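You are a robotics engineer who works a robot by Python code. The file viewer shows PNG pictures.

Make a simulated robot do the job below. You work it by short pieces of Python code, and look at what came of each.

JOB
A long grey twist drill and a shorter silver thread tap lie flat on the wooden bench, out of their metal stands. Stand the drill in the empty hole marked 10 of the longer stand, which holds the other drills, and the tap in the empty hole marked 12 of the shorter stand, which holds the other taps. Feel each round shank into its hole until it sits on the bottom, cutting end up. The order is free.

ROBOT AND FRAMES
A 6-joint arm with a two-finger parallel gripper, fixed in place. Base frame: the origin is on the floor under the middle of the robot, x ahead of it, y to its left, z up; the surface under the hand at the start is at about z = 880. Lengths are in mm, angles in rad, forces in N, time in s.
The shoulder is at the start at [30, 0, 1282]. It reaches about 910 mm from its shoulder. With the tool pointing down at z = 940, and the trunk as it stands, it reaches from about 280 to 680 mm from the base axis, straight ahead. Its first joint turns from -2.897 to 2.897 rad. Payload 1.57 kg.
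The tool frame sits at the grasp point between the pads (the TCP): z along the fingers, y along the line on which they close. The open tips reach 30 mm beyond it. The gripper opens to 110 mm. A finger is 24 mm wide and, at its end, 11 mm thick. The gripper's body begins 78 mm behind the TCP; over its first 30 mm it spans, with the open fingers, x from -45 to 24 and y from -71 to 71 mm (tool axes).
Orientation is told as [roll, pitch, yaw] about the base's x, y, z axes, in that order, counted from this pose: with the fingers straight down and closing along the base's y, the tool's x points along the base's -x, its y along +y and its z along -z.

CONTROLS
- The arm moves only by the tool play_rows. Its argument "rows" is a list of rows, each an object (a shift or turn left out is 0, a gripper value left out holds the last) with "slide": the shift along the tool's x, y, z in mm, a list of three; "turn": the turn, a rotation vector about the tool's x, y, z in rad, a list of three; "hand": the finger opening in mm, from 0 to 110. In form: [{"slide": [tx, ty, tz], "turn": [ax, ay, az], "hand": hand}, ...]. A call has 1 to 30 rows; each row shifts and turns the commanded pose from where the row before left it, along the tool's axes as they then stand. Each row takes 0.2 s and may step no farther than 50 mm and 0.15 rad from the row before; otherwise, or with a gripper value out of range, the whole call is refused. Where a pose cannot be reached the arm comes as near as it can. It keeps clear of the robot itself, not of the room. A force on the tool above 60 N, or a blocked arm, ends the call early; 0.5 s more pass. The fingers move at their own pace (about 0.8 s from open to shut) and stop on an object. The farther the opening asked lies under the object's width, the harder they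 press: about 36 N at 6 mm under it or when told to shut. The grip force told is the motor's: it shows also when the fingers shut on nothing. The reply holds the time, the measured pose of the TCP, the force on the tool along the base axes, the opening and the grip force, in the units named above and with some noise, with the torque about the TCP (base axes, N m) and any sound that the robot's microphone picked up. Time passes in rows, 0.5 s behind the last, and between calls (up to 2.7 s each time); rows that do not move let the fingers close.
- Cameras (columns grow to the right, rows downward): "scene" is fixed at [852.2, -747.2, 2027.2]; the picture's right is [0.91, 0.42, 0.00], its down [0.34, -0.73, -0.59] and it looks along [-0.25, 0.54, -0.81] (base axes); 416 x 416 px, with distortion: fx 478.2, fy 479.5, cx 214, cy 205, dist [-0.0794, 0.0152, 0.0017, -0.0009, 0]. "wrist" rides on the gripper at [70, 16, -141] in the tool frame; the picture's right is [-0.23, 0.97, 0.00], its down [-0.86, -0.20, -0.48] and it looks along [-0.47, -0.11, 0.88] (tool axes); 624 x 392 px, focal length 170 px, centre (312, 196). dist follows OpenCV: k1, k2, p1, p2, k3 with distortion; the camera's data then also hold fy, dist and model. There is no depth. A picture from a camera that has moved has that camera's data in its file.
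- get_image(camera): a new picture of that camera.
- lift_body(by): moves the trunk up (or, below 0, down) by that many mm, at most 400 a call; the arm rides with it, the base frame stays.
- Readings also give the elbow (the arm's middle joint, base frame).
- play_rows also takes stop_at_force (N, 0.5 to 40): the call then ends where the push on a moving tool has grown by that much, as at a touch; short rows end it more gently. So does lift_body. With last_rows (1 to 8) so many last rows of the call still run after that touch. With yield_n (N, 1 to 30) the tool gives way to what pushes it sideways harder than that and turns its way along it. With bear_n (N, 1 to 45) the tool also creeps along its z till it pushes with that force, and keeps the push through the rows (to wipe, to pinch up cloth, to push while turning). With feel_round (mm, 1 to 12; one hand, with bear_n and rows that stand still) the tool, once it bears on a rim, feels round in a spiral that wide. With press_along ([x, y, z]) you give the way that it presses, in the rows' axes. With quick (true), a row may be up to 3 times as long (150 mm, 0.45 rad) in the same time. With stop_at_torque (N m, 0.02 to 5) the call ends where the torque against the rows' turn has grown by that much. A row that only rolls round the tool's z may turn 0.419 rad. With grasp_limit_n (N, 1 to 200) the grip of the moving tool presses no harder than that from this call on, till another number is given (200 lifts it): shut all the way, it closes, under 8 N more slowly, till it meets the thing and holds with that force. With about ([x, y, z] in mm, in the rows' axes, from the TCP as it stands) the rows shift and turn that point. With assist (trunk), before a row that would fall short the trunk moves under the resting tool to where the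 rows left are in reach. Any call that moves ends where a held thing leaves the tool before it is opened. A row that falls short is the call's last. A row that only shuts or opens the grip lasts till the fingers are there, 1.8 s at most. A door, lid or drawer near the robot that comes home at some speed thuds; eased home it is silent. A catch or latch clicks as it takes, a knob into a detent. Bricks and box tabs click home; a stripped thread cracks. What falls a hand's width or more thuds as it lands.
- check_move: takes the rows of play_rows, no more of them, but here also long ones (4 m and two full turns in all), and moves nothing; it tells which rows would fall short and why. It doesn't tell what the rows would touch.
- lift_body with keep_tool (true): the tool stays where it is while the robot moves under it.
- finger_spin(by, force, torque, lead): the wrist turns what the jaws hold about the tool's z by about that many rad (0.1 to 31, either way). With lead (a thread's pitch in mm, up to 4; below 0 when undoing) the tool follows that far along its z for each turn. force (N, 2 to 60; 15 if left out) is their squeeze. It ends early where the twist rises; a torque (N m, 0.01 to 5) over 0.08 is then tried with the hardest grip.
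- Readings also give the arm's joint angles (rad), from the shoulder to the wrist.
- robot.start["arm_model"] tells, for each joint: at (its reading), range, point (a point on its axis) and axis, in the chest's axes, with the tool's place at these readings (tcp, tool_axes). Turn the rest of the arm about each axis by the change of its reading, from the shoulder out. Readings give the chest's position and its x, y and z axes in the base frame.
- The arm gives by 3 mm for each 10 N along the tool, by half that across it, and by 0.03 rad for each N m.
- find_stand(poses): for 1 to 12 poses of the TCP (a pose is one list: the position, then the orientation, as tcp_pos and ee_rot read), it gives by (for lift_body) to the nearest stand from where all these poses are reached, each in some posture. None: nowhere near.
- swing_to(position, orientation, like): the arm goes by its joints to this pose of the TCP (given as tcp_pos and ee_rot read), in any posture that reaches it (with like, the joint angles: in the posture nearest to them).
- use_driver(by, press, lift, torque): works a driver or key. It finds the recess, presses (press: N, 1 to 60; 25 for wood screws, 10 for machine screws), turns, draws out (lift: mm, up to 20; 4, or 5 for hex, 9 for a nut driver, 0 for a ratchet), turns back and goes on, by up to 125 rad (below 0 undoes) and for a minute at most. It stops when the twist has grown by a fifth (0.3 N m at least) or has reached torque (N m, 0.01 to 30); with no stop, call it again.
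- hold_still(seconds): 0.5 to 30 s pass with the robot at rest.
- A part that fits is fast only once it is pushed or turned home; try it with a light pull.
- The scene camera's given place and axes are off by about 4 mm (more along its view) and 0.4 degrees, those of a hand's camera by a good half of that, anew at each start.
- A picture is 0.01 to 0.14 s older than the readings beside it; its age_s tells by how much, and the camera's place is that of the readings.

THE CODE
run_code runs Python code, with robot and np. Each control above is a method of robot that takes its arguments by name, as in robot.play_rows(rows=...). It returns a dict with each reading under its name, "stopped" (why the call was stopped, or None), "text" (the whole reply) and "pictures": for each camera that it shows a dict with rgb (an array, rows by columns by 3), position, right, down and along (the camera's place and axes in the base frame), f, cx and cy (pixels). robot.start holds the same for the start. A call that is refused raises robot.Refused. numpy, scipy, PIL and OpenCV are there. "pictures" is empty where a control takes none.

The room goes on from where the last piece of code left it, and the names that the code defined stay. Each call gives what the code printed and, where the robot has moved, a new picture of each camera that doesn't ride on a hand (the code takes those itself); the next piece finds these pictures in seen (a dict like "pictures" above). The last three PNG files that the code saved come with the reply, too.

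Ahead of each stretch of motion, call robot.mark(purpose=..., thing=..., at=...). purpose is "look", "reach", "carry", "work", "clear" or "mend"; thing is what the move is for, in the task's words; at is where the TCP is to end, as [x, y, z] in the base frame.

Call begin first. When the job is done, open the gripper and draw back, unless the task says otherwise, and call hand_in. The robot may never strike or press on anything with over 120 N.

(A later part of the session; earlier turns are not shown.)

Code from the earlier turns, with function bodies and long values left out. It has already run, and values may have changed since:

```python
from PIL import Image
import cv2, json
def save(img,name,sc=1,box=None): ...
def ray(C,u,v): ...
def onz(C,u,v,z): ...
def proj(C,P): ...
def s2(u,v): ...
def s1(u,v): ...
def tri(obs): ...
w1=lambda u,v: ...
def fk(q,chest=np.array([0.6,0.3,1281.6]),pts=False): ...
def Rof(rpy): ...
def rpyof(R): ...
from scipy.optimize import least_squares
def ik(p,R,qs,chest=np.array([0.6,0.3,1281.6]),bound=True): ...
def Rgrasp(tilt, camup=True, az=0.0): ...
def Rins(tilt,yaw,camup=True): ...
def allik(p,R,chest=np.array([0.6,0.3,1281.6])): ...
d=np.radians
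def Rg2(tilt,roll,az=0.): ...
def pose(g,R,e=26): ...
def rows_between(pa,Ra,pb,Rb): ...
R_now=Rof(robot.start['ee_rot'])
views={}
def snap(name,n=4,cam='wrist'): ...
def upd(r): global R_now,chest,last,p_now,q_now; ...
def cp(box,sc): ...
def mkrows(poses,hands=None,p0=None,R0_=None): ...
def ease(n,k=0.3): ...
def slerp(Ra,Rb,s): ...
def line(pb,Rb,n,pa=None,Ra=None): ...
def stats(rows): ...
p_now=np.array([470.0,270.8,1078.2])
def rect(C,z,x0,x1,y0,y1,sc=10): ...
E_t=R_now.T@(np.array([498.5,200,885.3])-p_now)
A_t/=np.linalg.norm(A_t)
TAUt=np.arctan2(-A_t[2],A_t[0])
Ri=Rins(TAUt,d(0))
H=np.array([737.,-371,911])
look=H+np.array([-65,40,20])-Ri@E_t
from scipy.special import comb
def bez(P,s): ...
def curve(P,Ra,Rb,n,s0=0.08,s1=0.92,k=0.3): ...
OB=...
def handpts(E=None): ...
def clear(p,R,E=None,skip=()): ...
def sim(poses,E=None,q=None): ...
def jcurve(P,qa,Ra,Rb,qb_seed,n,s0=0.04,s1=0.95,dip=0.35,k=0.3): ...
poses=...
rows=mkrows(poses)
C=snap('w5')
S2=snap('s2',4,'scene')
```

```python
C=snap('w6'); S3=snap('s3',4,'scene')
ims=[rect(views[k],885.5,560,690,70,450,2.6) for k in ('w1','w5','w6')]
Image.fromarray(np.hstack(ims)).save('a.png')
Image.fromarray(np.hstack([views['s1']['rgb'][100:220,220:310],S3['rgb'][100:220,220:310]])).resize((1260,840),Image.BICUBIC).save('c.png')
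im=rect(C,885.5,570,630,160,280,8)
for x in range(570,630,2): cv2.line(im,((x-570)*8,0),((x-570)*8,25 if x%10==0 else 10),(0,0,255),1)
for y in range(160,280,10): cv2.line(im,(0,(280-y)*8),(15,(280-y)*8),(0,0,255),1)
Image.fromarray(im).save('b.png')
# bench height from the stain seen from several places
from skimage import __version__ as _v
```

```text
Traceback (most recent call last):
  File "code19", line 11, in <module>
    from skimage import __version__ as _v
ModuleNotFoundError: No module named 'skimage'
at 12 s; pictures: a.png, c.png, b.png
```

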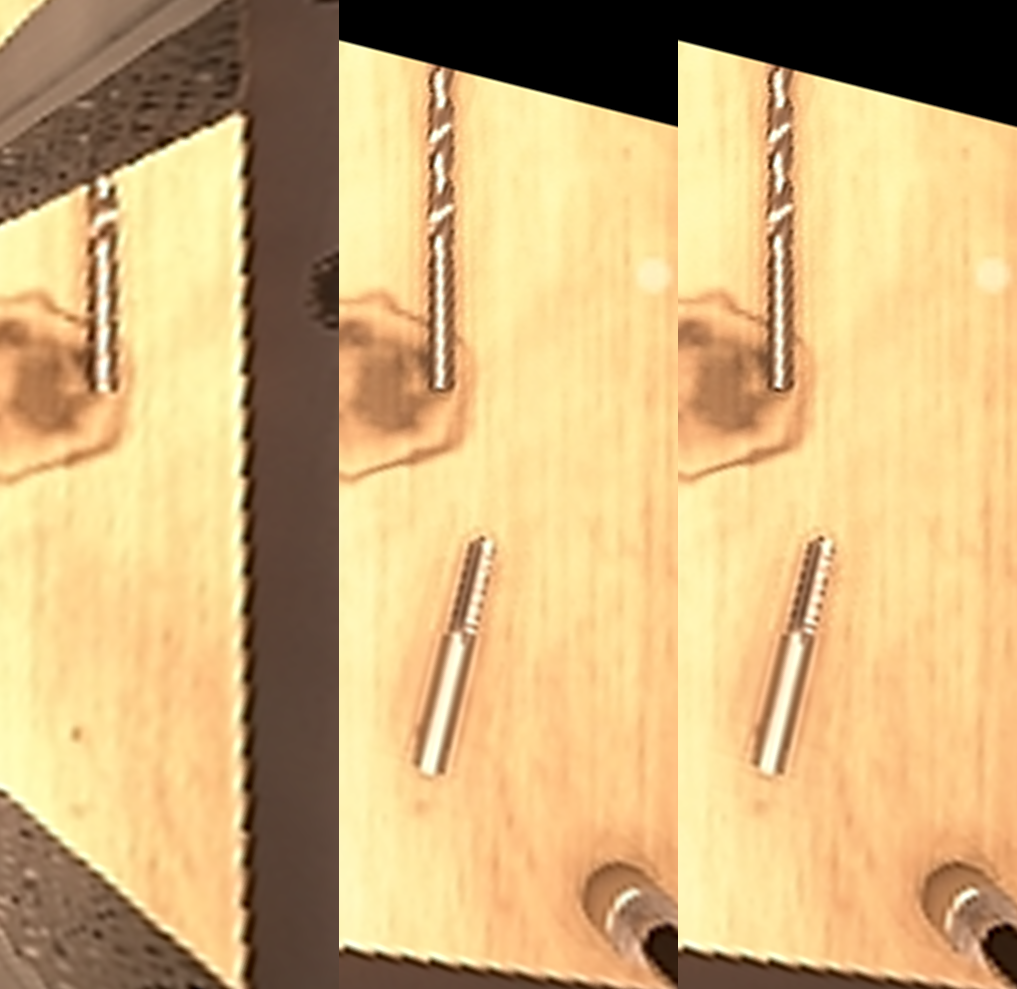

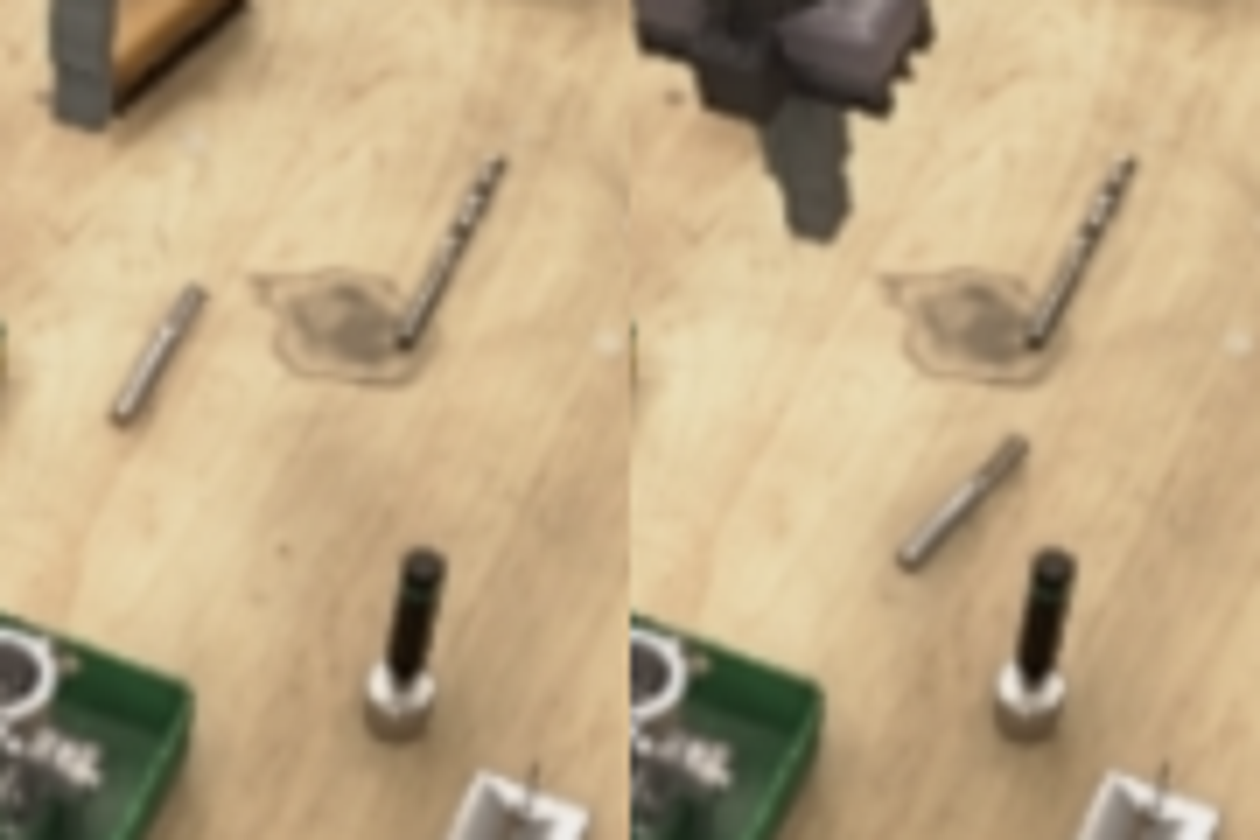

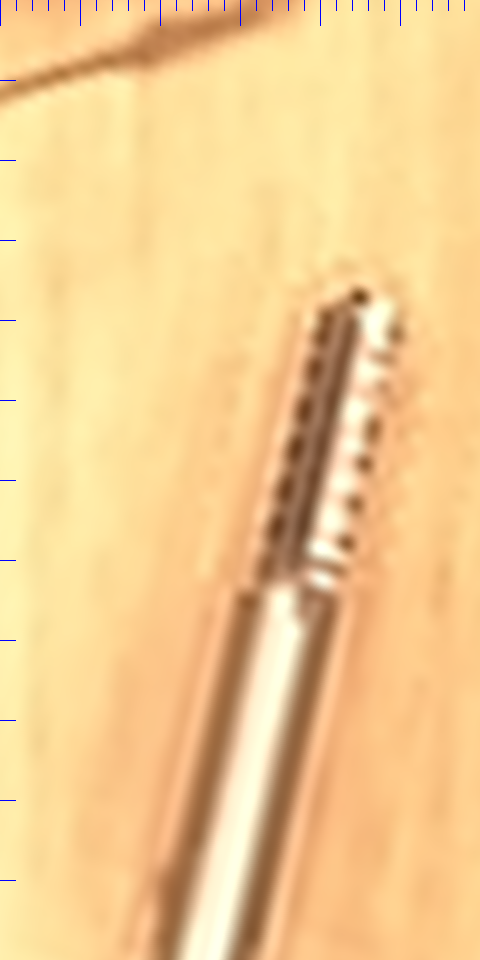

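```python
def hp(im):
    g=cv2.cvtColor(im,cv2.COLOR_RGB2GRAY).astype(np.float32); return cv2.GaussianBlur(g,(0,0),2)-cv2.GaussianBlur(g,(0,0),12)
for z in (876,879,882):
    ref=hp(rect(views['w3'],z,518,588,255,345,3))
    out=[]
    for k in ('w0','w1','w2','w6'):
        im=hp(rect(views[k],z,518,588,255,345,3)); M=np.eye(2,3,dtype=np.float32)
        cc,M=cv2.findTransformECC(ref,im,M,cv2.MOTION_AFFINE,(3,200,1e-6))
        ctr=np.array([105,135,1]); out.append((k,((M@ctr-ctr[:2])/3*(1,-1)).round(1),round(float(np.sqrt(np.linalg.det(M[:,:2]))),3)))
    print(z,out)
for k in views: 
    if k[0]=='w': print(k,views[k]['position'])
save(views['w3']['rgb'],'a.png',16,(280,140,345,225)); save(views['w4']['rgb'],'b.png',16,(280,140,345,225)); save(views['w1']['rgb'],'c.png',14,(355,148,425,212))
```

```text
Traceback (most recent call last):
  File "code20", line 9, in <module>
    cc,M=cv2.findTransformECC(ref,im,M,cv2.MOTION_AFFINE,(3,200,1e-6))
         ~~~~~~~~~~~~~~~~~~~~^^^^^^^^^^^^^^^^^^^^^^^^^^^^^^^^^^^^^^^^^
cv2.error: OpenCV(4.12.0) /io/opencv/modules/video/src/ecc.cpp:589: error: (-7:Iterations do not converge) The algorithm stopped before its convergence. The correlation is going to be minimized. Images may be uncorrelated or non-overlapped in function 'findTransformECC'
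at 12 s; pictures: none, as the robot has not moved
```

```python
for z in (874,877,880,883):
    ref=hp(rect(views['w3'],z,530,590,255,345,3))[30:-30,30:-30]
    out=[]
    for k in ('w0','w1','w2','w6'):
        im=hp(rect(views[k],z,530,590,255,345,3)); m=cv2.matchTemplate(im,ref,cv2.TM_CCOEFF_NORMED); _,mx,_,loc=cv2.minMaxLoc(m)
        out.append((k,round((loc[0]-30)/3,1),round(-(loc[1]-30)/3,1),round(mx,2)))
    print(z,out)
for k in views: 
    if k[0]=='w': print(k,views[k]['position'])
save(views['w3']['rgb'],'a.png',16,(280,140,345,225)); save(views['w4']['rgb'],'b.png',16,(280,140,345,225)); save(views['w1']['rgb'],'c.png',14,(355,148,425,212))
```

```text
874 [('w0', 0.7, 2.3, 0.92), ('w1', 3.0, 2.7, 0.95), ('w2', -1.3, 0.7, 0.99), ('w6', 0.7, 4.3, 0.95)]
877 [('w0', 0.3, 1.7, 0.95), ('w1', 2.3, 1.7, 0.97), ('w2', -1.3, 0.3, 0.99), ('w6', 1.0, 3.0, 0.98)]
880 [('w0', 0.0, 0.7, 0.96), ('w1', 1.7, 0.7, 0.97), ('w2', -1.0, 0.3, 0.99), ('w6', 1.3, 1.7, 0.99)]
883 [('w0', -0.3, -0.3, 0.95), ('w1', 0.7, -0.3, 0.95), ('w2', -1.0, 0.0, 0.99), ('w6', 1.7, 0.3, 0.98)]
w0 [ 399.4  287.2 1339. ]
w1 [ 399.8  286.9 1220.1]
w2 [ 513.7  345.9 1082.8]
w3 [ 513.6  346.9 1041.6]
w4 [ 513.6  346.9 1041.7]
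w5 [ 518.75  253.4  1191.75]
w6 [ 518.7  253.3 1191.8]
at 12 s; pictures: a.png, b.png, c.png
```

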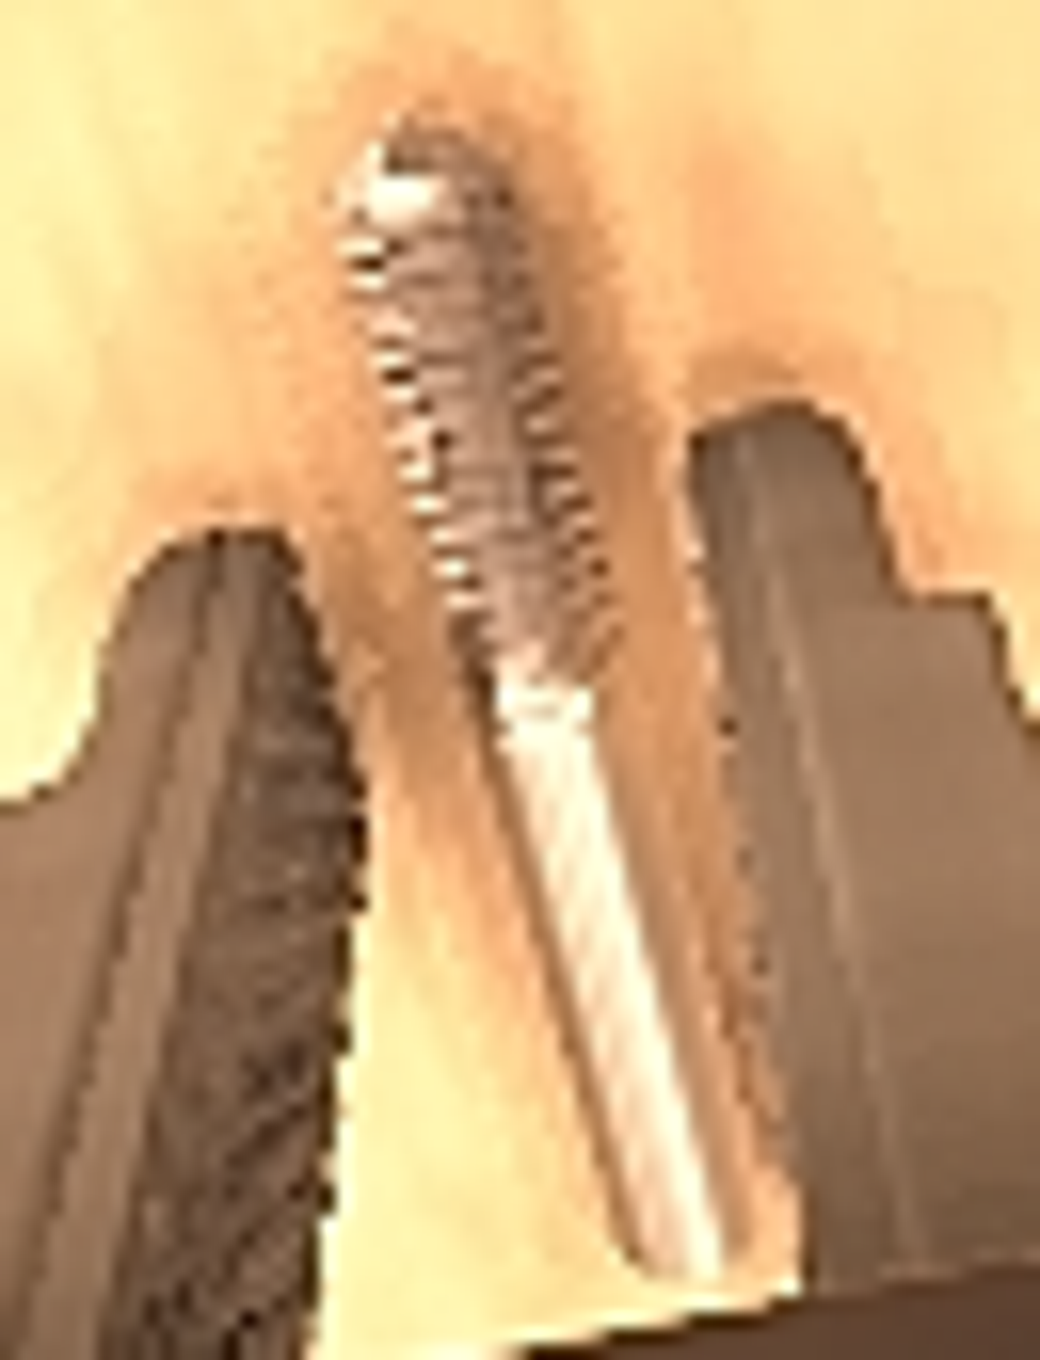

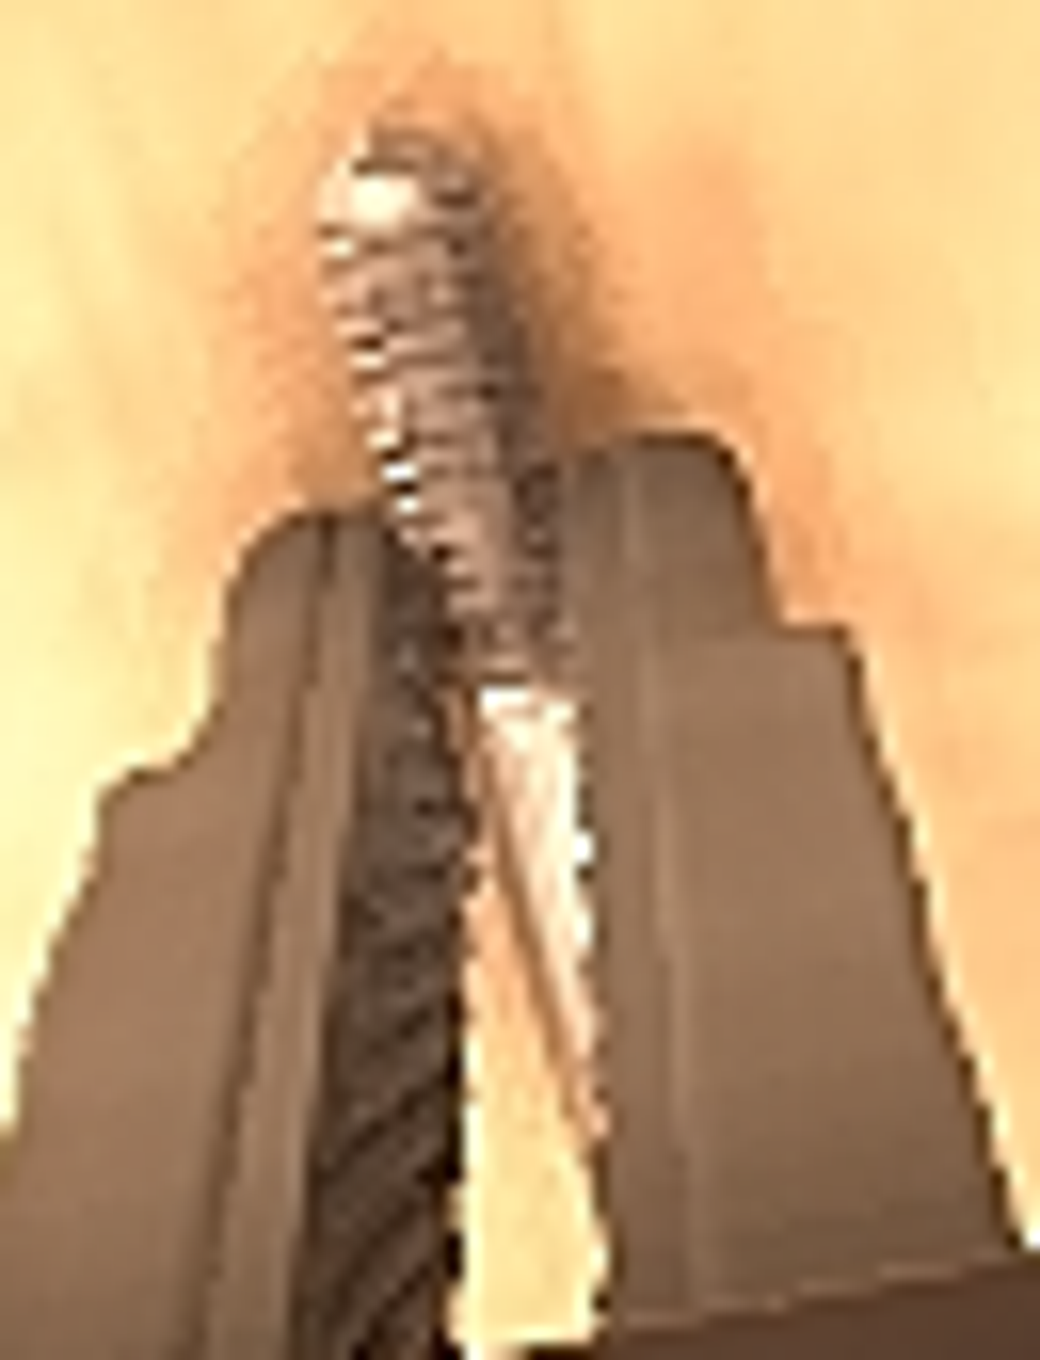

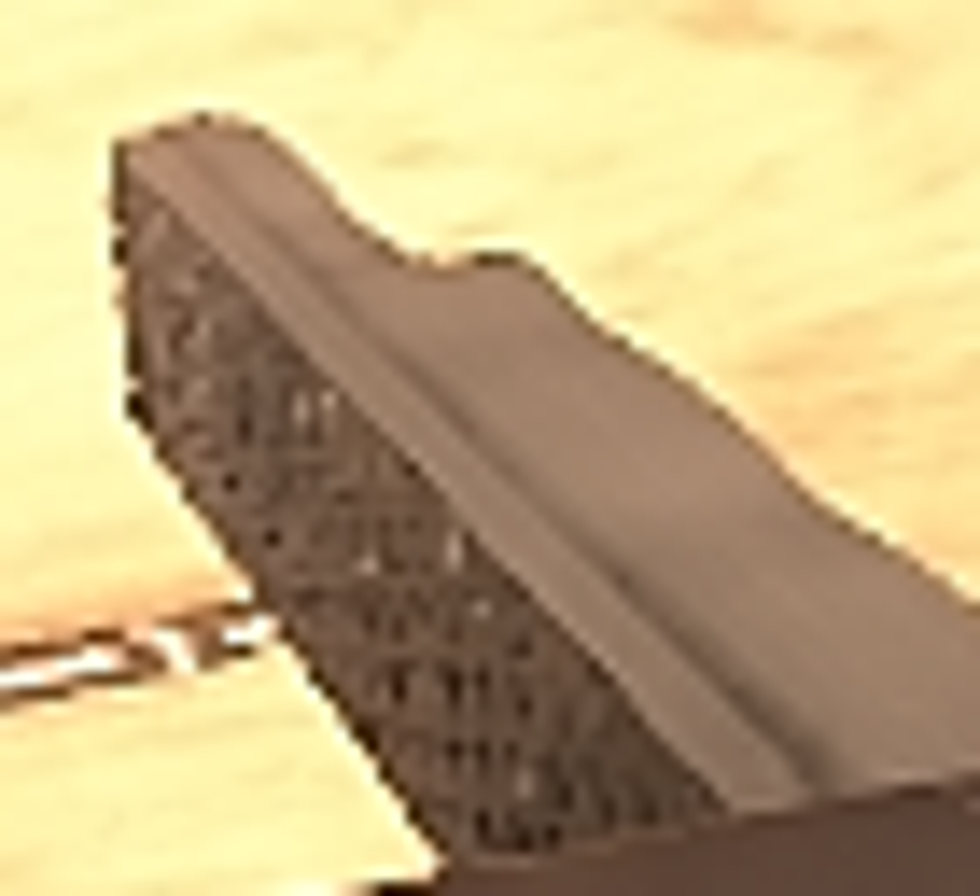

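```python
Ea=np.array([595.0,152.3,886]); Eb=np.array([614.5,243.5,886]); a=(Eb-Ea)/np.linalg.norm(Eb-Ea); az=np.arctan2(-a[0],a[1]); print(np.degrees(az))
Rt=Rg2(0,0,az); g=Ea+65*a; pt=np.array([g[0],g[1],909.0]); pre=pt+(0,0,8); print(pt)
poses=curve([p_now,p_now+(50,5,-15),pre+(0,0,80),pre],R_now,Rt,11,0,0.75)
rows=mkrows(poses,[30]*len(poses)); stats(rows); sim(poses)
robot.mark(purpose='mend',thing='thread tap',at=list(map(float,pt)))
upd(robot.play_rows(rows=rows))
C=snap('w7'); save(C['rgb'],'b.png',7,(240,100,400,240))
def rect2(C,o,a,z,w,l0,l1,sc=9):
    n=np.array([a[1],-a[0],0]); U,V=np.meshgrid(np.arange(-w,w,1/sc),np.arange(l1,l0,-1/sc))
    Q=np.array([o[0],o[1],z])+U[...,None]*n+V[...,None]*np.array([a[0],a[1],0])-C['position']
    zz=Q@C['along']; u=C['cx']+C['f']*(Q@C['right'])/zz; v=C['cy']+C['f']*(Q@C['down'])/zz
    im=cv2.remap(C['rgb'],u.astype(np.float32),v.astype(np.float32),cv2.INTER_CUBIC)
    for x in range(-w,w,2): cv2.line(im,(int((x+w)*sc),0),(int((x+w)*sc),25 if x%10==0 else 10),(0,0,255),1)
    for y in range(int(np.ceil(l0/10))*10,l1,10):
        cv2.line(im,(0,int((l1-y)*sc)),(15,int((l1-y)*sc)),(0,0,255),1); cv2.putText(im,str(y),(17,int((l1-y)*sc)+4),0,.4,(0,0,255)); cv2.circle(im,(int(w*sc),int((l1-y)*sc)),2,(0,0,255),-1)
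    return im
Image.fromarray(np.hstack([rect2(views[k],Ea,a,886,20,-10,105) for k in ('w6','w7')])).save('a.png')
```

```text
-12.069011952025807
[608.59 215.86 909.  ]
11 rows; max step 19.6 max turn 0.047
[ 522.  205. 1041.] [-0.36  0.55  0.    1.64 -0.1   0.9   1.67] 0.0 dq 0.02 (116, 9)
[ 534.  207. 1037.] [-0.35  0.6   0.    1.58 -0.13  0.94  1.68] 0.0 dq 0.07 (118, 2)
[ 551.  208. 1029.] [-0.35  0.66  0.    1.48 -0.18  1.01  1.7 ] 0.0 dq 0.1 (106, 2)
[ 567.  210. 1019.] [-0.35  0.74  0.    1.36 -0.23  1.09  1.72] 0.0 dq 0.12 (95, 2)
[ 581.  212. 1005.] [-0.36  0.83  0.    1.24 -0.28  1.17  1.74] 0.0 dq 0.12 (88, 2)
[592. 214. 989.] [-0.36  0.91  0.    1.13 -0.32  1.24  1.75] 0.0 dq 0.11 (78, 7)
[600. 215. 971.] [-0.36  0.98  0.    1.04 -0.36  1.3   1.77] 0.0 dq 0.09 (61, 7)
[605. 215. 953.] [-0.36  1.04  0.    0.99 -0.37  1.31  1.77] 0.0 dq 0.06 (43, 7)
[608. 216. 934.] [-0.36  1.08  0.    0.97 -0.36  1.28  1.78] 0.0 dq 0.04 (24, 7)
[609. 216. 922.] [-0.36  1.1   0.    0.97 -0.35  1.26  1.79] 0.0 dq 0.02 (12, 7)
[609. 216. 917.] [-0.36  1.11  0.    0.97 -0.35  1.25  1.79] 0.0 dq 0.01 (7, 7)
clock: 15.1
tcp_pos: [608.0, 217.8, 914.7]
ee_rot: [-0.005, -0.005, -1.778]
force: [-0.4, 0.6, -0.3]
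torque: [0.01, -0.01, 0.02]
finger_gap: 30.0
grasp_force: 0.1
joint angles: [-0.361, 1.119, 0.0, 0.958, -0.354, 1.262, 1.792]
elbow: [333.0, 116.5, 1277.7]
joints allow a turn about the tool's z of: [1.222, -4.712]
trunk travel left (down, up): [-155.0, 435.0]
chest position: [0.3, 0.9, 1162.3]
chest axes: [[1.0, 0.0, 0.0], [0.0, 1.0, 0.0], [0.0, 0.0, 1.0]]
at 15 s; pictures: scene, b.png, a.png
```

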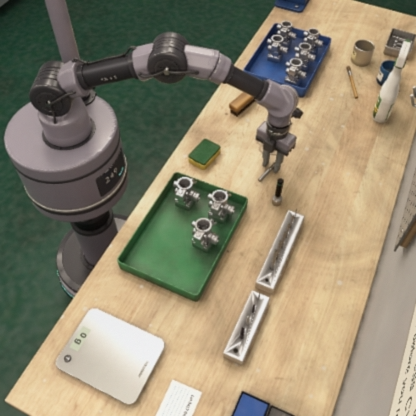

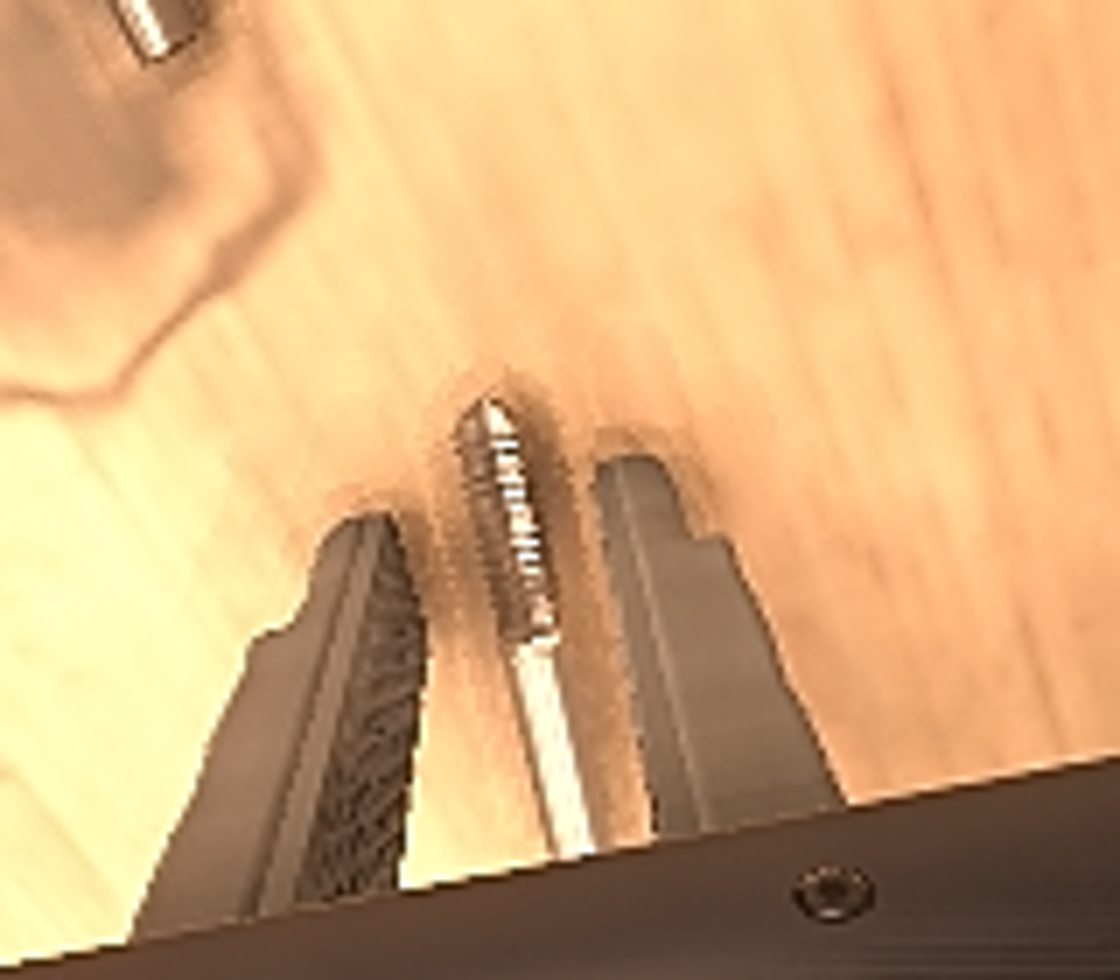

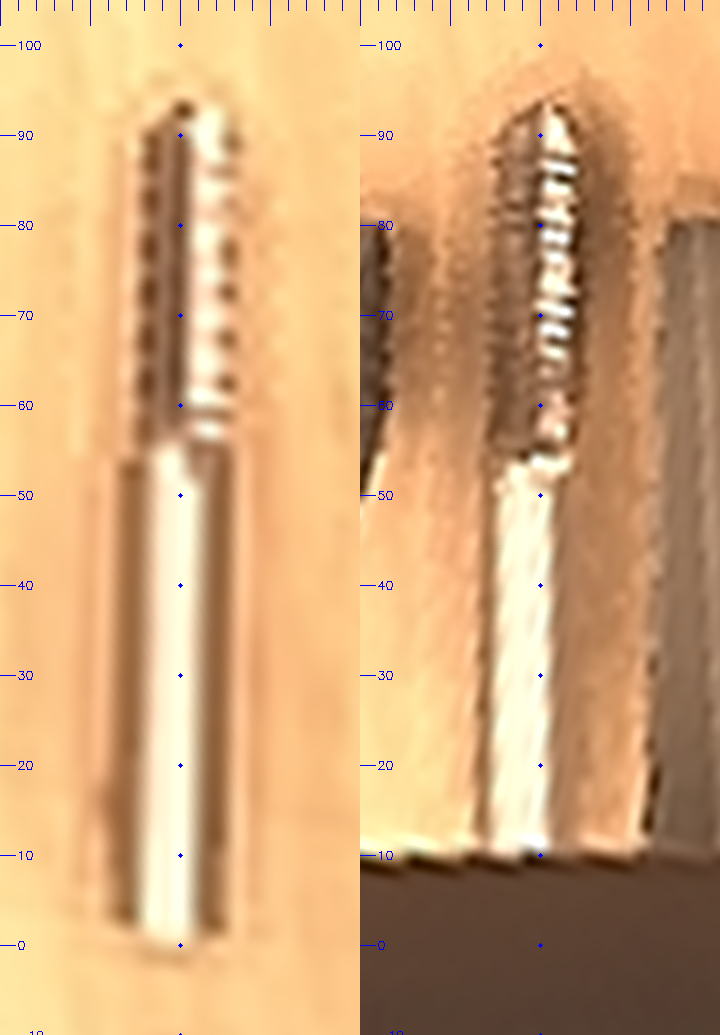

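```python
p0=p_now.copy()
poses=[(p0+np.array([0.2,0,-1.2*(i+1)]),slerp(R_now,Rt,min(1,(i+1)/3))) for i in range(8)]
rows=mkrows(poses,[24]*8)+[{'slide':[0,0,0.7],'hand':18},{'hand':0}]
upd(robot.play_rows(rows=rows,stop_at_force=3,last_rows=2))
C=snap('w8'); save(C['rgb'],'b.png',16,(280,140,345,225))
```

```text
clock: 18.1
tcp_pos: [608.8, 217.6, 911.2]
ee_rot: [0.001, 0.001, -1.787]
force: [-0.7, 0.5, 2.6]
torque: [0.02, 0.03, -0.02]
finger_gap: 10.7
grasp_force: 35.7
joint angles: [-0.36, 1.121, 0.0, 0.97, -0.342, 1.236, 1.805]
elbow: [335.3, 112.8, 1279.0]
joints allow a turn about the tool's z of: [1.222, -4.712]
a touch in row 8; it went on from row 9
trunk travel left (down, up): [-155.0, 435.0]
chest position: [-0.1, 0.9, 1162.3]
chest axes: [[1.0, 0.0, 0.0003], [0.0, 1.0, 0.0], [-0.0003, 0.0, 1.0]]
at 18 s; pictures: scene, b.png
```

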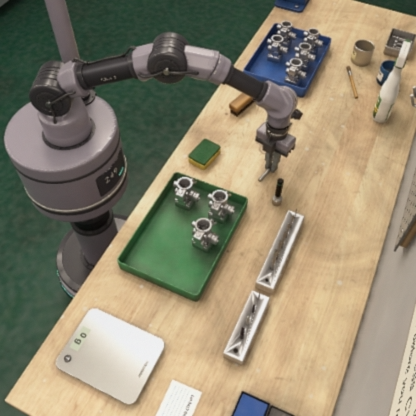

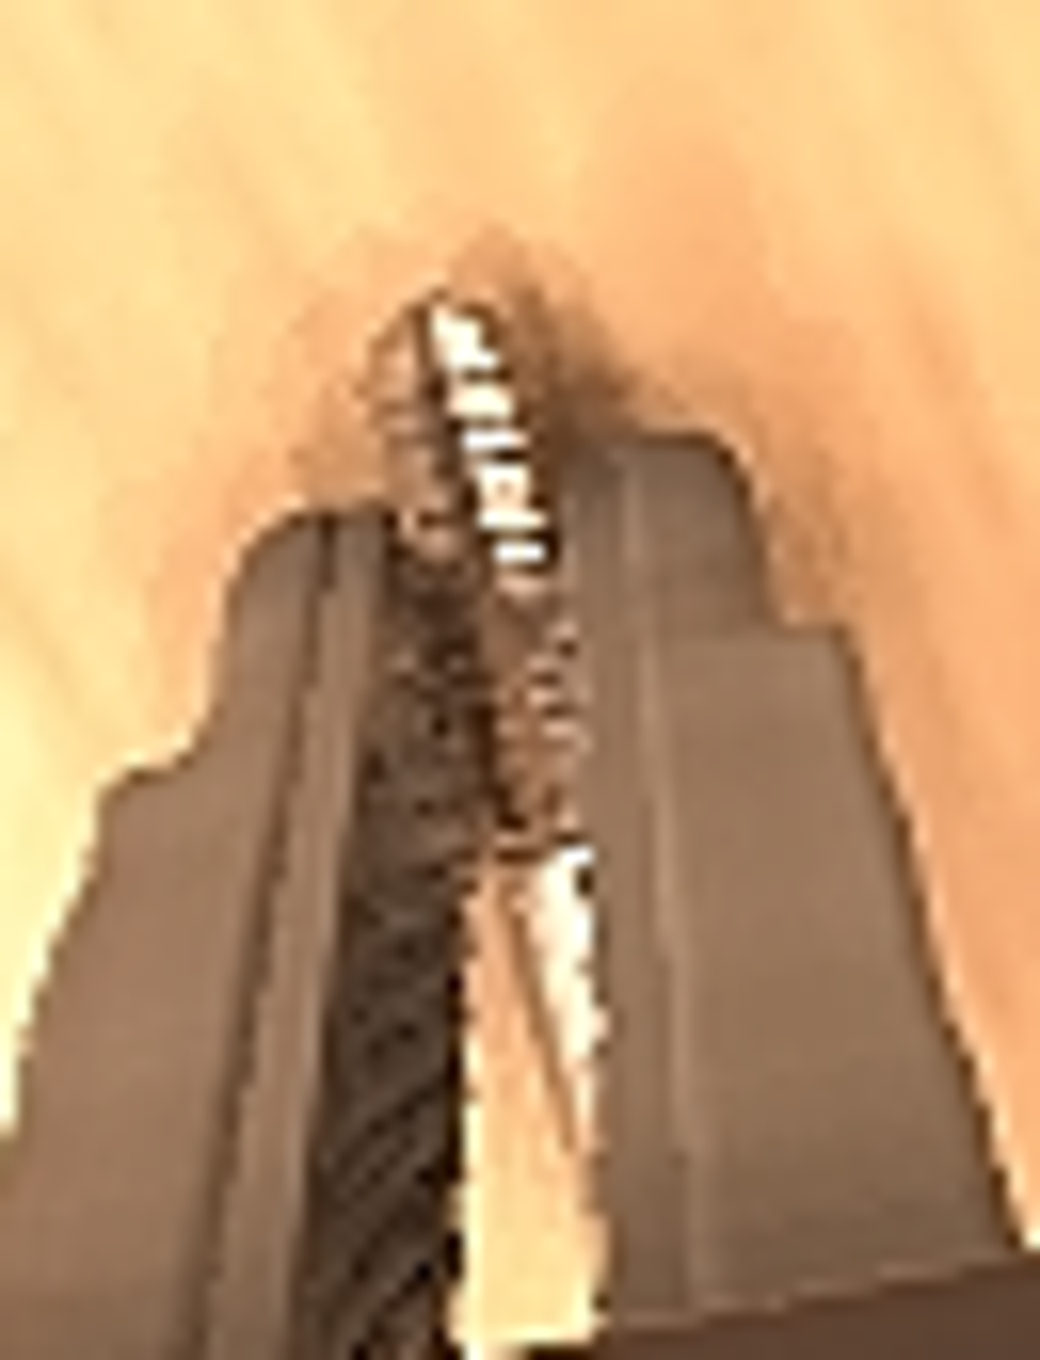

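```python
E_t=np.array([-64.7,0,24.0]); A_t=np.array([1.,0,0])
rows=[{'slide':[0,0,-s]} for s in (3,6,6)]+[{}]*5
upd(robot.play_rows(rows=rows))
C=snap('w9')
def strip(keys,name,box=(285,145,335,220),sc=9):
    Image.fromarray(np.hstack([np.array(Image.fromarray(views[k]['rgb']).crop(box).resize(((box[2]-box[0])*sc,(box[3]-box[1])*sc),Image.BICUBIC)) for k in keys])).save(name)
strip(['w8','w9'],'b.png',sc=12)
```

```text
clock: 19.8
tcp_pos: [609.4, 217.7, 922.7]
ee_rot: [0.001, 0.001, -1.787]
force: [-0.8, 0.3, -0.3]
mean force: [-0.14, -0.01, -0.69]
torque: [0.02, 0.01, 0.0]
finger_gap: 10.7
grasp_force: 36.0
joint angles: [-0.36, 1.098, 0.0, 0.97, -0.353, 1.262, 1.796]
elbow: [331.4, 115.5, 1287.5]
joints allow a turn about the tool's z of: [1.222, -4.712]
trunk travel left (down, up): [-155.0, 435.0]
chest position: [0.2, 0.9, 1162.3]
chest axes: [[1.0, 0.0, 0.0], [0.0, 1.0, 0.0], [0.0, 0.0, 1.0]]
at 20 s; pictures: scene, b.png
```

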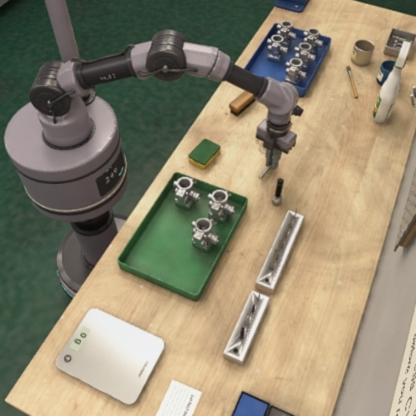

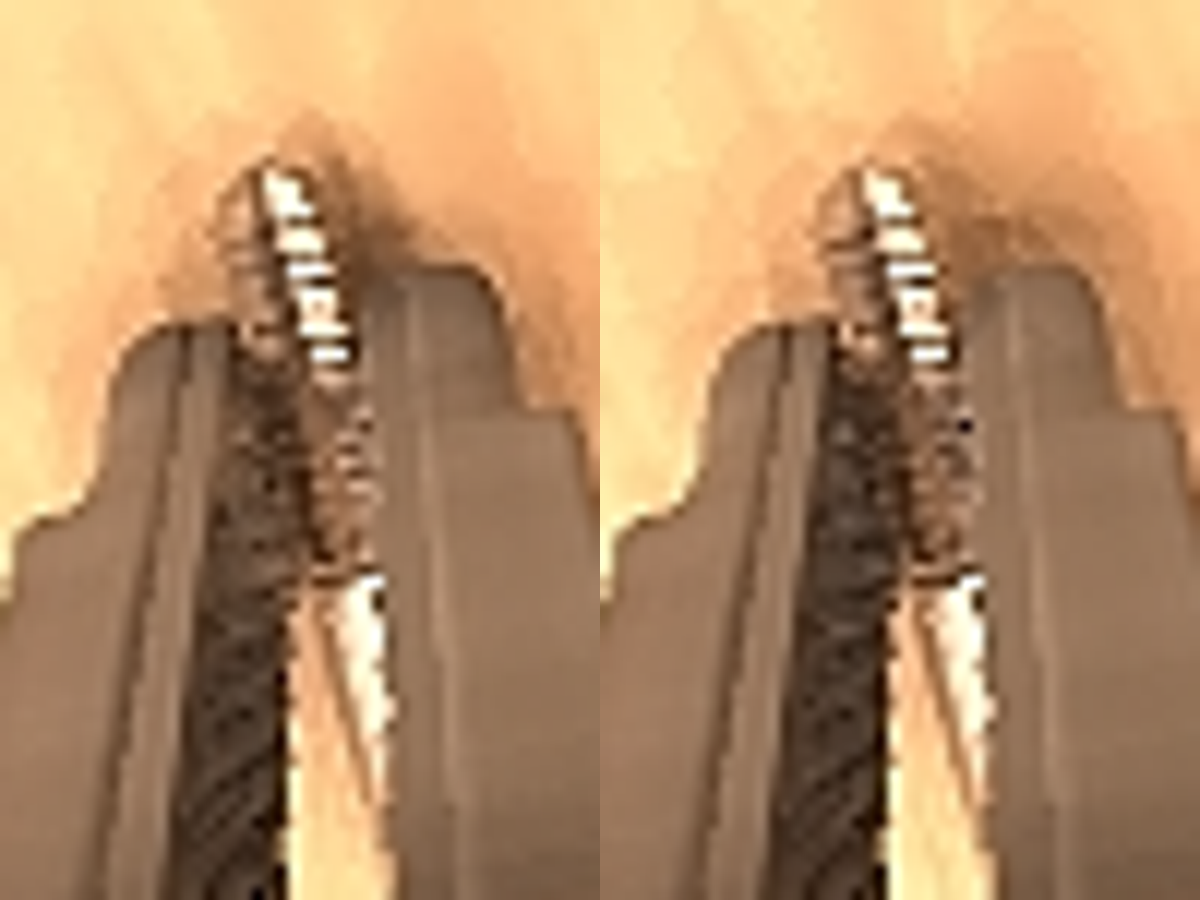

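```python
Ri=Rins(0,0.)
look=H+np.array([-78,38,18])-Ri@E_t; print(look)
poses=jcurve([p_now,p_now+(-15,0,240),(605,-30,1150),(610,-270,1120),look],q_now,R_now,Ri,[0.72,1.1,0,1.57,1.95,1.28,0],30,s0=0.06,s1=0.98,dip=0.5)
rows=mkrows(poses); stats(rows); sim(poses,E_t); print(robot.check_move(rows=rows)['text'])
```

```text
[ 635.  -333.   993.7]
30 rows; max step 30.1 max turn 0.126
[609. 218. 925.] [-0.36  1.09  0.    0.97 -0.35  1.26  1.8 ] 0.0 dq 0.0 (15, 7)
[609. 218. 933.] [-0.36  1.08  0.    0.99 -0.35  1.26  1.8 ] 0.0 dq 0.02 (23, 7)
[608. 217. 946.] [-0.36  1.04  0.    1.01 -0.35  1.26  1.8 ] 0.0 dq 0.03 (35, 7)
[607. 215. 963.] [-0.35  1.    0.    1.04 -0.35  1.26  1.8 ] 0.0 dq 0.04 (52, 7)
[606. 211. 984.] [-0.34  0.94  0.    1.1  -0.3   1.23  1.75] 0.0 dq 0.06 (59, 2)
[ 605.  203. 1007.] [-0.31  0.87  0.    1.16 -0.23  1.19  1.7 ] 0.0 dq 0.07 (55, 2)
[ 604.  190. 1031.] [-0.27  0.79  0.    1.24 -0.15  1.15  1.63] 0.0 dq 0.08 (56, 2)
[ 603.  173. 1055.] [-0.22  0.71  0.    1.32 -0.06  1.1   1.55] 0.0 dq 0.09 (64, 2)
[ 602.  150. 1075.] [-0.15  0.64  0.    1.4   0.04  1.04  1.46] 0.0 dq 0.1 (75, 2)
[ 602.  125. 1090.] [-0.09  0.58  0.    1.47  0.14  1.    1.37] 0.0 dq 0.11 (85, 2)
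[ 602.   97. 1102.] [-0.02  0.54  0.    1.53  0.26  0.95  1.28] 0.0 dq 0.11 (82, 1)
[ 603.   68. 1111.] [0.05 0.5  0.   1.59 0.37 0.92 1.18] 0.0 dq 0.11 (85, 1)
[ 604.   39. 1117.] [0.13 0.48 0.   1.64 0.49 0.89 1.08] 0.0 dq 0.12 (89, 1)
[ 604.    9. 1120.] [0.2  0.47 0.   1.68 0.61 0.88 0.98] 0.0 dq 0.12 (90, 1)
[ 605.  -21. 1122.] [0.28 0.47 0.   1.71 0.73 0.88 0.88] 0.0 dq 0.12 (89, 1)
[ 607.  -51. 1121.] [0.35 0.48 0.   1.73 0.85 0.89 0.77] 0.0 dq 0.12 (87, 1)
[ 608.  -81. 1119.] [0.42 0.5  0.   1.75 0.97 0.92 0.67] 0.0 dq 0.12 (83, 1)
[ 609. -111. 1115.] [0.49 0.53 0.   1.76 1.08 0.96 0.57] 0.0 dq 0.12 (79, 1)
[ 611. -141. 1110.] [0.55 0.58 0.   1.77 1.2  1.01 0.47] 0.0 dq 0.12 (74, 1)
[ 613. -170. 1102.] [0.61 0.63 0.   1.78 1.32 1.07 0.37] 0.0 dq 0.11 (77, 1)
[ 615. -199. 1094.] [0.65 0.69 0.   1.77 1.43 1.14 0.28] 0.0 dq 0.11 (87, 1)
[ 617. -226. 1083.] [0.69 0.76 0.   1.77 1.53 1.21 0.19] 0.0 dq 0.11 (86, 1)
[ 620. -253. 1070.] [0.72 0.83 0.   1.75 1.63 1.28 0.1 ] 0.0 dq 0.1 (82, 1)
[ 623. -276. 1056.] [0.73 0.9  0.   1.73 1.71 1.34 0.03] 0.0 dq 0.09 (82, 0)
[ 626. -295. 1041.] [ 0.74  0.97  0.    1.7   1.79  1.4  -0.03] 0.0 dq 0.07 (75, 0)
[ 629. -310. 1026.] [ 0.74  1.03  0.    1.66  1.85  1.45 -0.08] 0.0 dq 0.06 (65, 0)
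[ 631. -321. 1013.] [ 0.74  1.09  0.    1.63  1.89  1.48 -0.12] 0.0 dq 0.05 (50, 0)
[ 633. -328. 1003.] [ 0.74  1.13  0.    1.6   1.91  1.5  -0.14] 0.0 dq 0.04 (38, 0)
[ 635. -332.  996.] [ 0.74  1.15  0.    1.57  1.91  1.5  -0.14] 0.0 dq 0.02 (31, 0)
[ 635. -333.  994.] [ 0.75  1.16  0.    1.56  1.91  1.5  -0.14] 0.0 dq 0.01 (29, 0)
every row is in reach
at 20 s; pictures: scene
```

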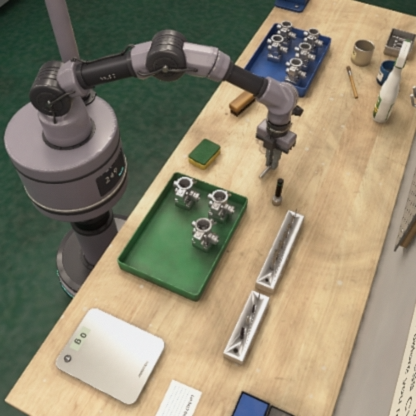

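```python
robot.mark(purpose='carry',thing='thread tap',at=list(map(float,H-(0,0,26)-Ri@E_t)))
upd(robot.play_rows(rows=rows)); print(look,R_now)
C=snap('w10'); save(C['rgb'],'w.png',2); save(C['rgb'],'b.png',7,(240,120,400,250))
S2=snap('s4',4,'scene'); save(S2['rgb'],'c.png',5,(80,180,300,380))
```

```text
clock: 26.3
tcp_pos: [636.9, -334.2, 995.9]
ee_rot: [2.428, 1.568, -0.711]
force: [-0.7, 0.6, -0.8]
torque: [0.01, -0.01, 0.02]
finger_gap: 10.7
grasp_force: 35.7
joint angles: [0.744, 1.15, 0.0, 1.56, 1.913, 1.497, -0.133]
elbow: [270.6, -223.4, 1270.6]
joints allow a turn about the tool's z of: [3.142, -2.793]
trunk travel left (down, up): [-155.0, 435.0]
chest position: [0.2, 0.9, 1162.3]
chest axes: [[1.0, 0.0, 0.0], [0.0, 1.0, 0.0], [0.0, 0.0, 1.0]]
[ 635.  -333.   993.7] [[-0.  0.  1.]
 [ 0. -1.  0.]
 [ 1.  0.  0.]]
at 26 s; pictures: scene, w.png, b.png, c.png
```

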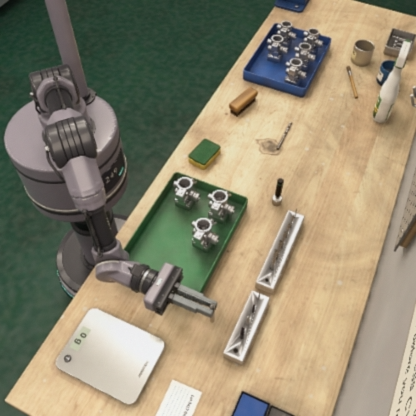

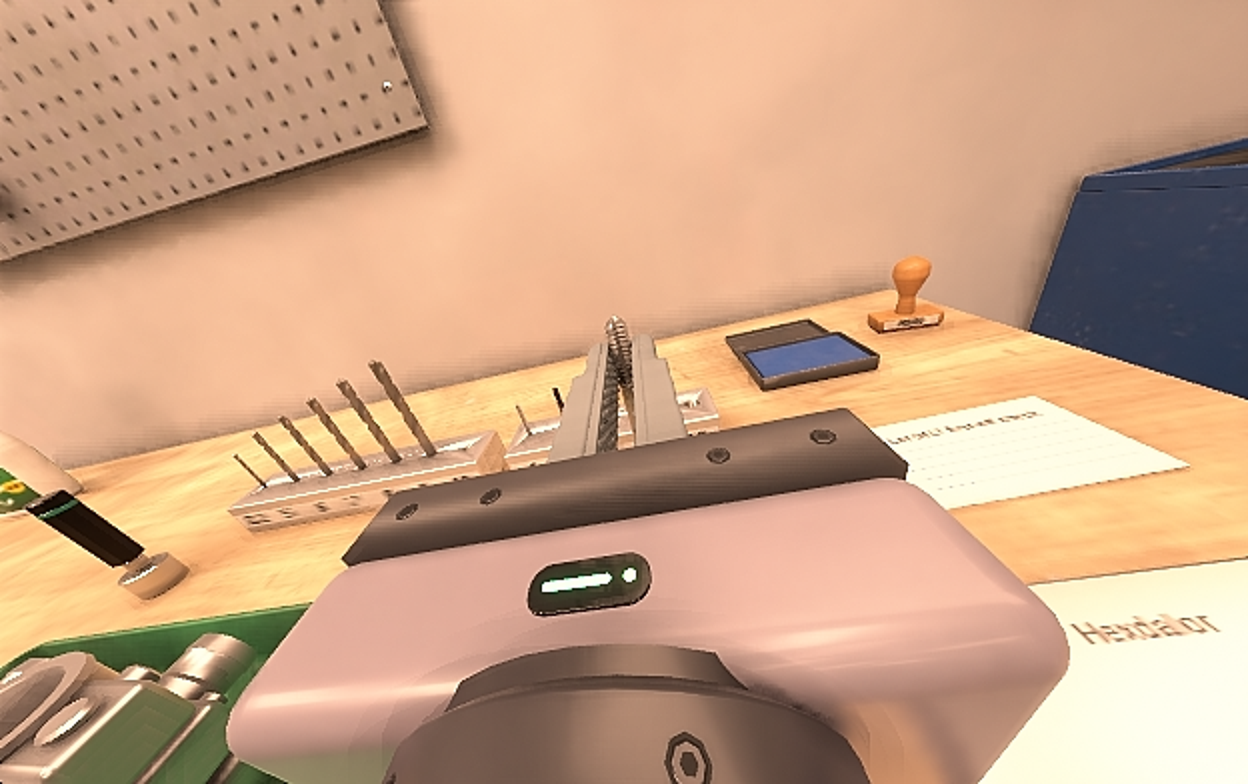

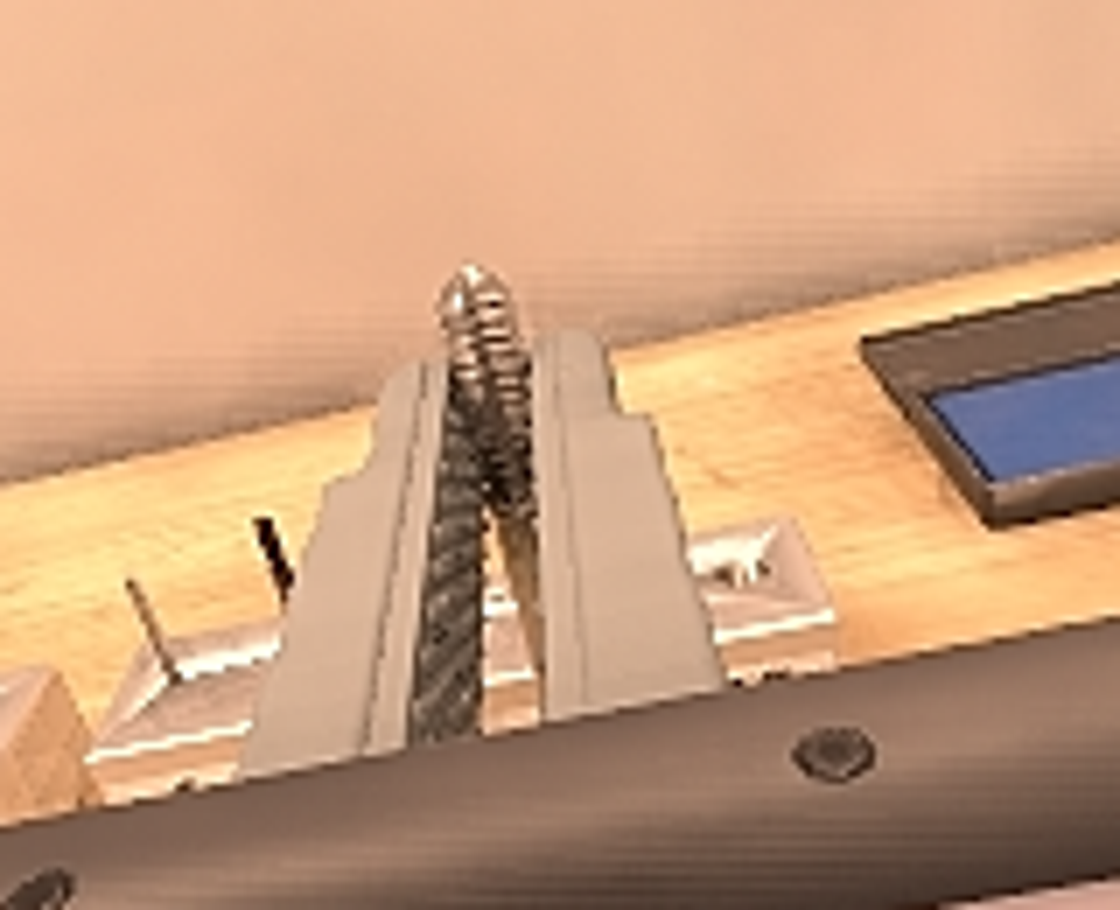

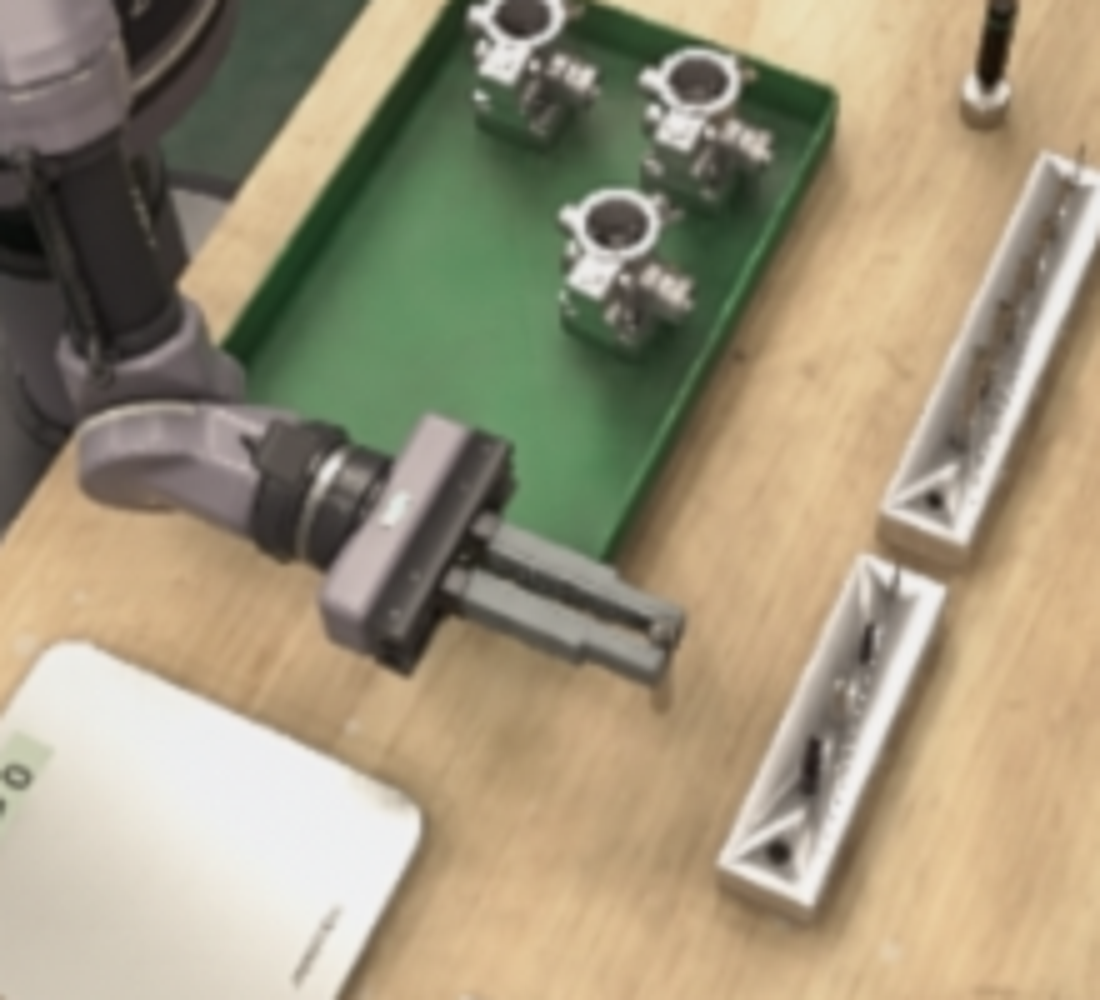

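```python
C=snap('w10',8)
save(C['rgb'],'a.png',24,(330,185,370,222)); save(C['rgb'],'b.png',7,(105,170,275,275))
def rectg(C,z,x0,x1,y0,y1,sc):
    X,Y=np.meshgrid(np.arange(x0,x1,1/sc),np.arange(y1,y0,-1/sc))
    Q=np.stack([X,Y,np.full_like(X,z)],-1)-C['position']
    zz=Q@C['along']; x=(Q@C['right'])/zz; y=(Q@C['down'])/zz
    if 'dist' in C:
        k1,k2,p1,p2,k3=C['dist']; r2=x*x+y*y; a=1+k1*r2+k2*r2*r2
        x,y=x*a+2*p1*x*y+p2*(r2+2*x*x), y*a+p1*(r2+2*y*y)+2*p2*x*y
    im=cv2.remap(C['rgb'],(C['cx']+C['f']*x).astype(np.float32),(C['cy']+C.get('fy',C['f'])*y).astype(np.float32),cv2.INTER_CUBIC)
    for gx in range(int(np.ceil(x0/10))*10,x1,10):
        cv2.putText(im,str(gx),(int((gx-x0)*sc)-10,12),0,.35,(0,0,255))
        for gy in range(int(np.ceil(y0/10))*10,y1,10): cv2.circle(im,(int((gx-x0)*sc),int((y1-gy)*sc)),1,(0,0,255),-1)
    for gy in range(int(np.ceil(y0/10))*10,y1,10): cv2.putText(im,str(gy),(0,int((y1-gy)*sc)+4),0,.35,(0,0,255))
    return im
Image.fromarray(np.hstack([rectg(views[k],911,700,775,-405,-130,4) for k in ('s0','w0','w1','w10')])).save('c.png')
print(C['position'],p_now, R_now.T@(C['position']-p_now))
```

```text
[ 493.8 -350.8 1067.2] [ 636.9 -334.2  995.9] [  71.57   16.36 -142.99]
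at 26 s; pictures: a.png, b.png, c.png
```

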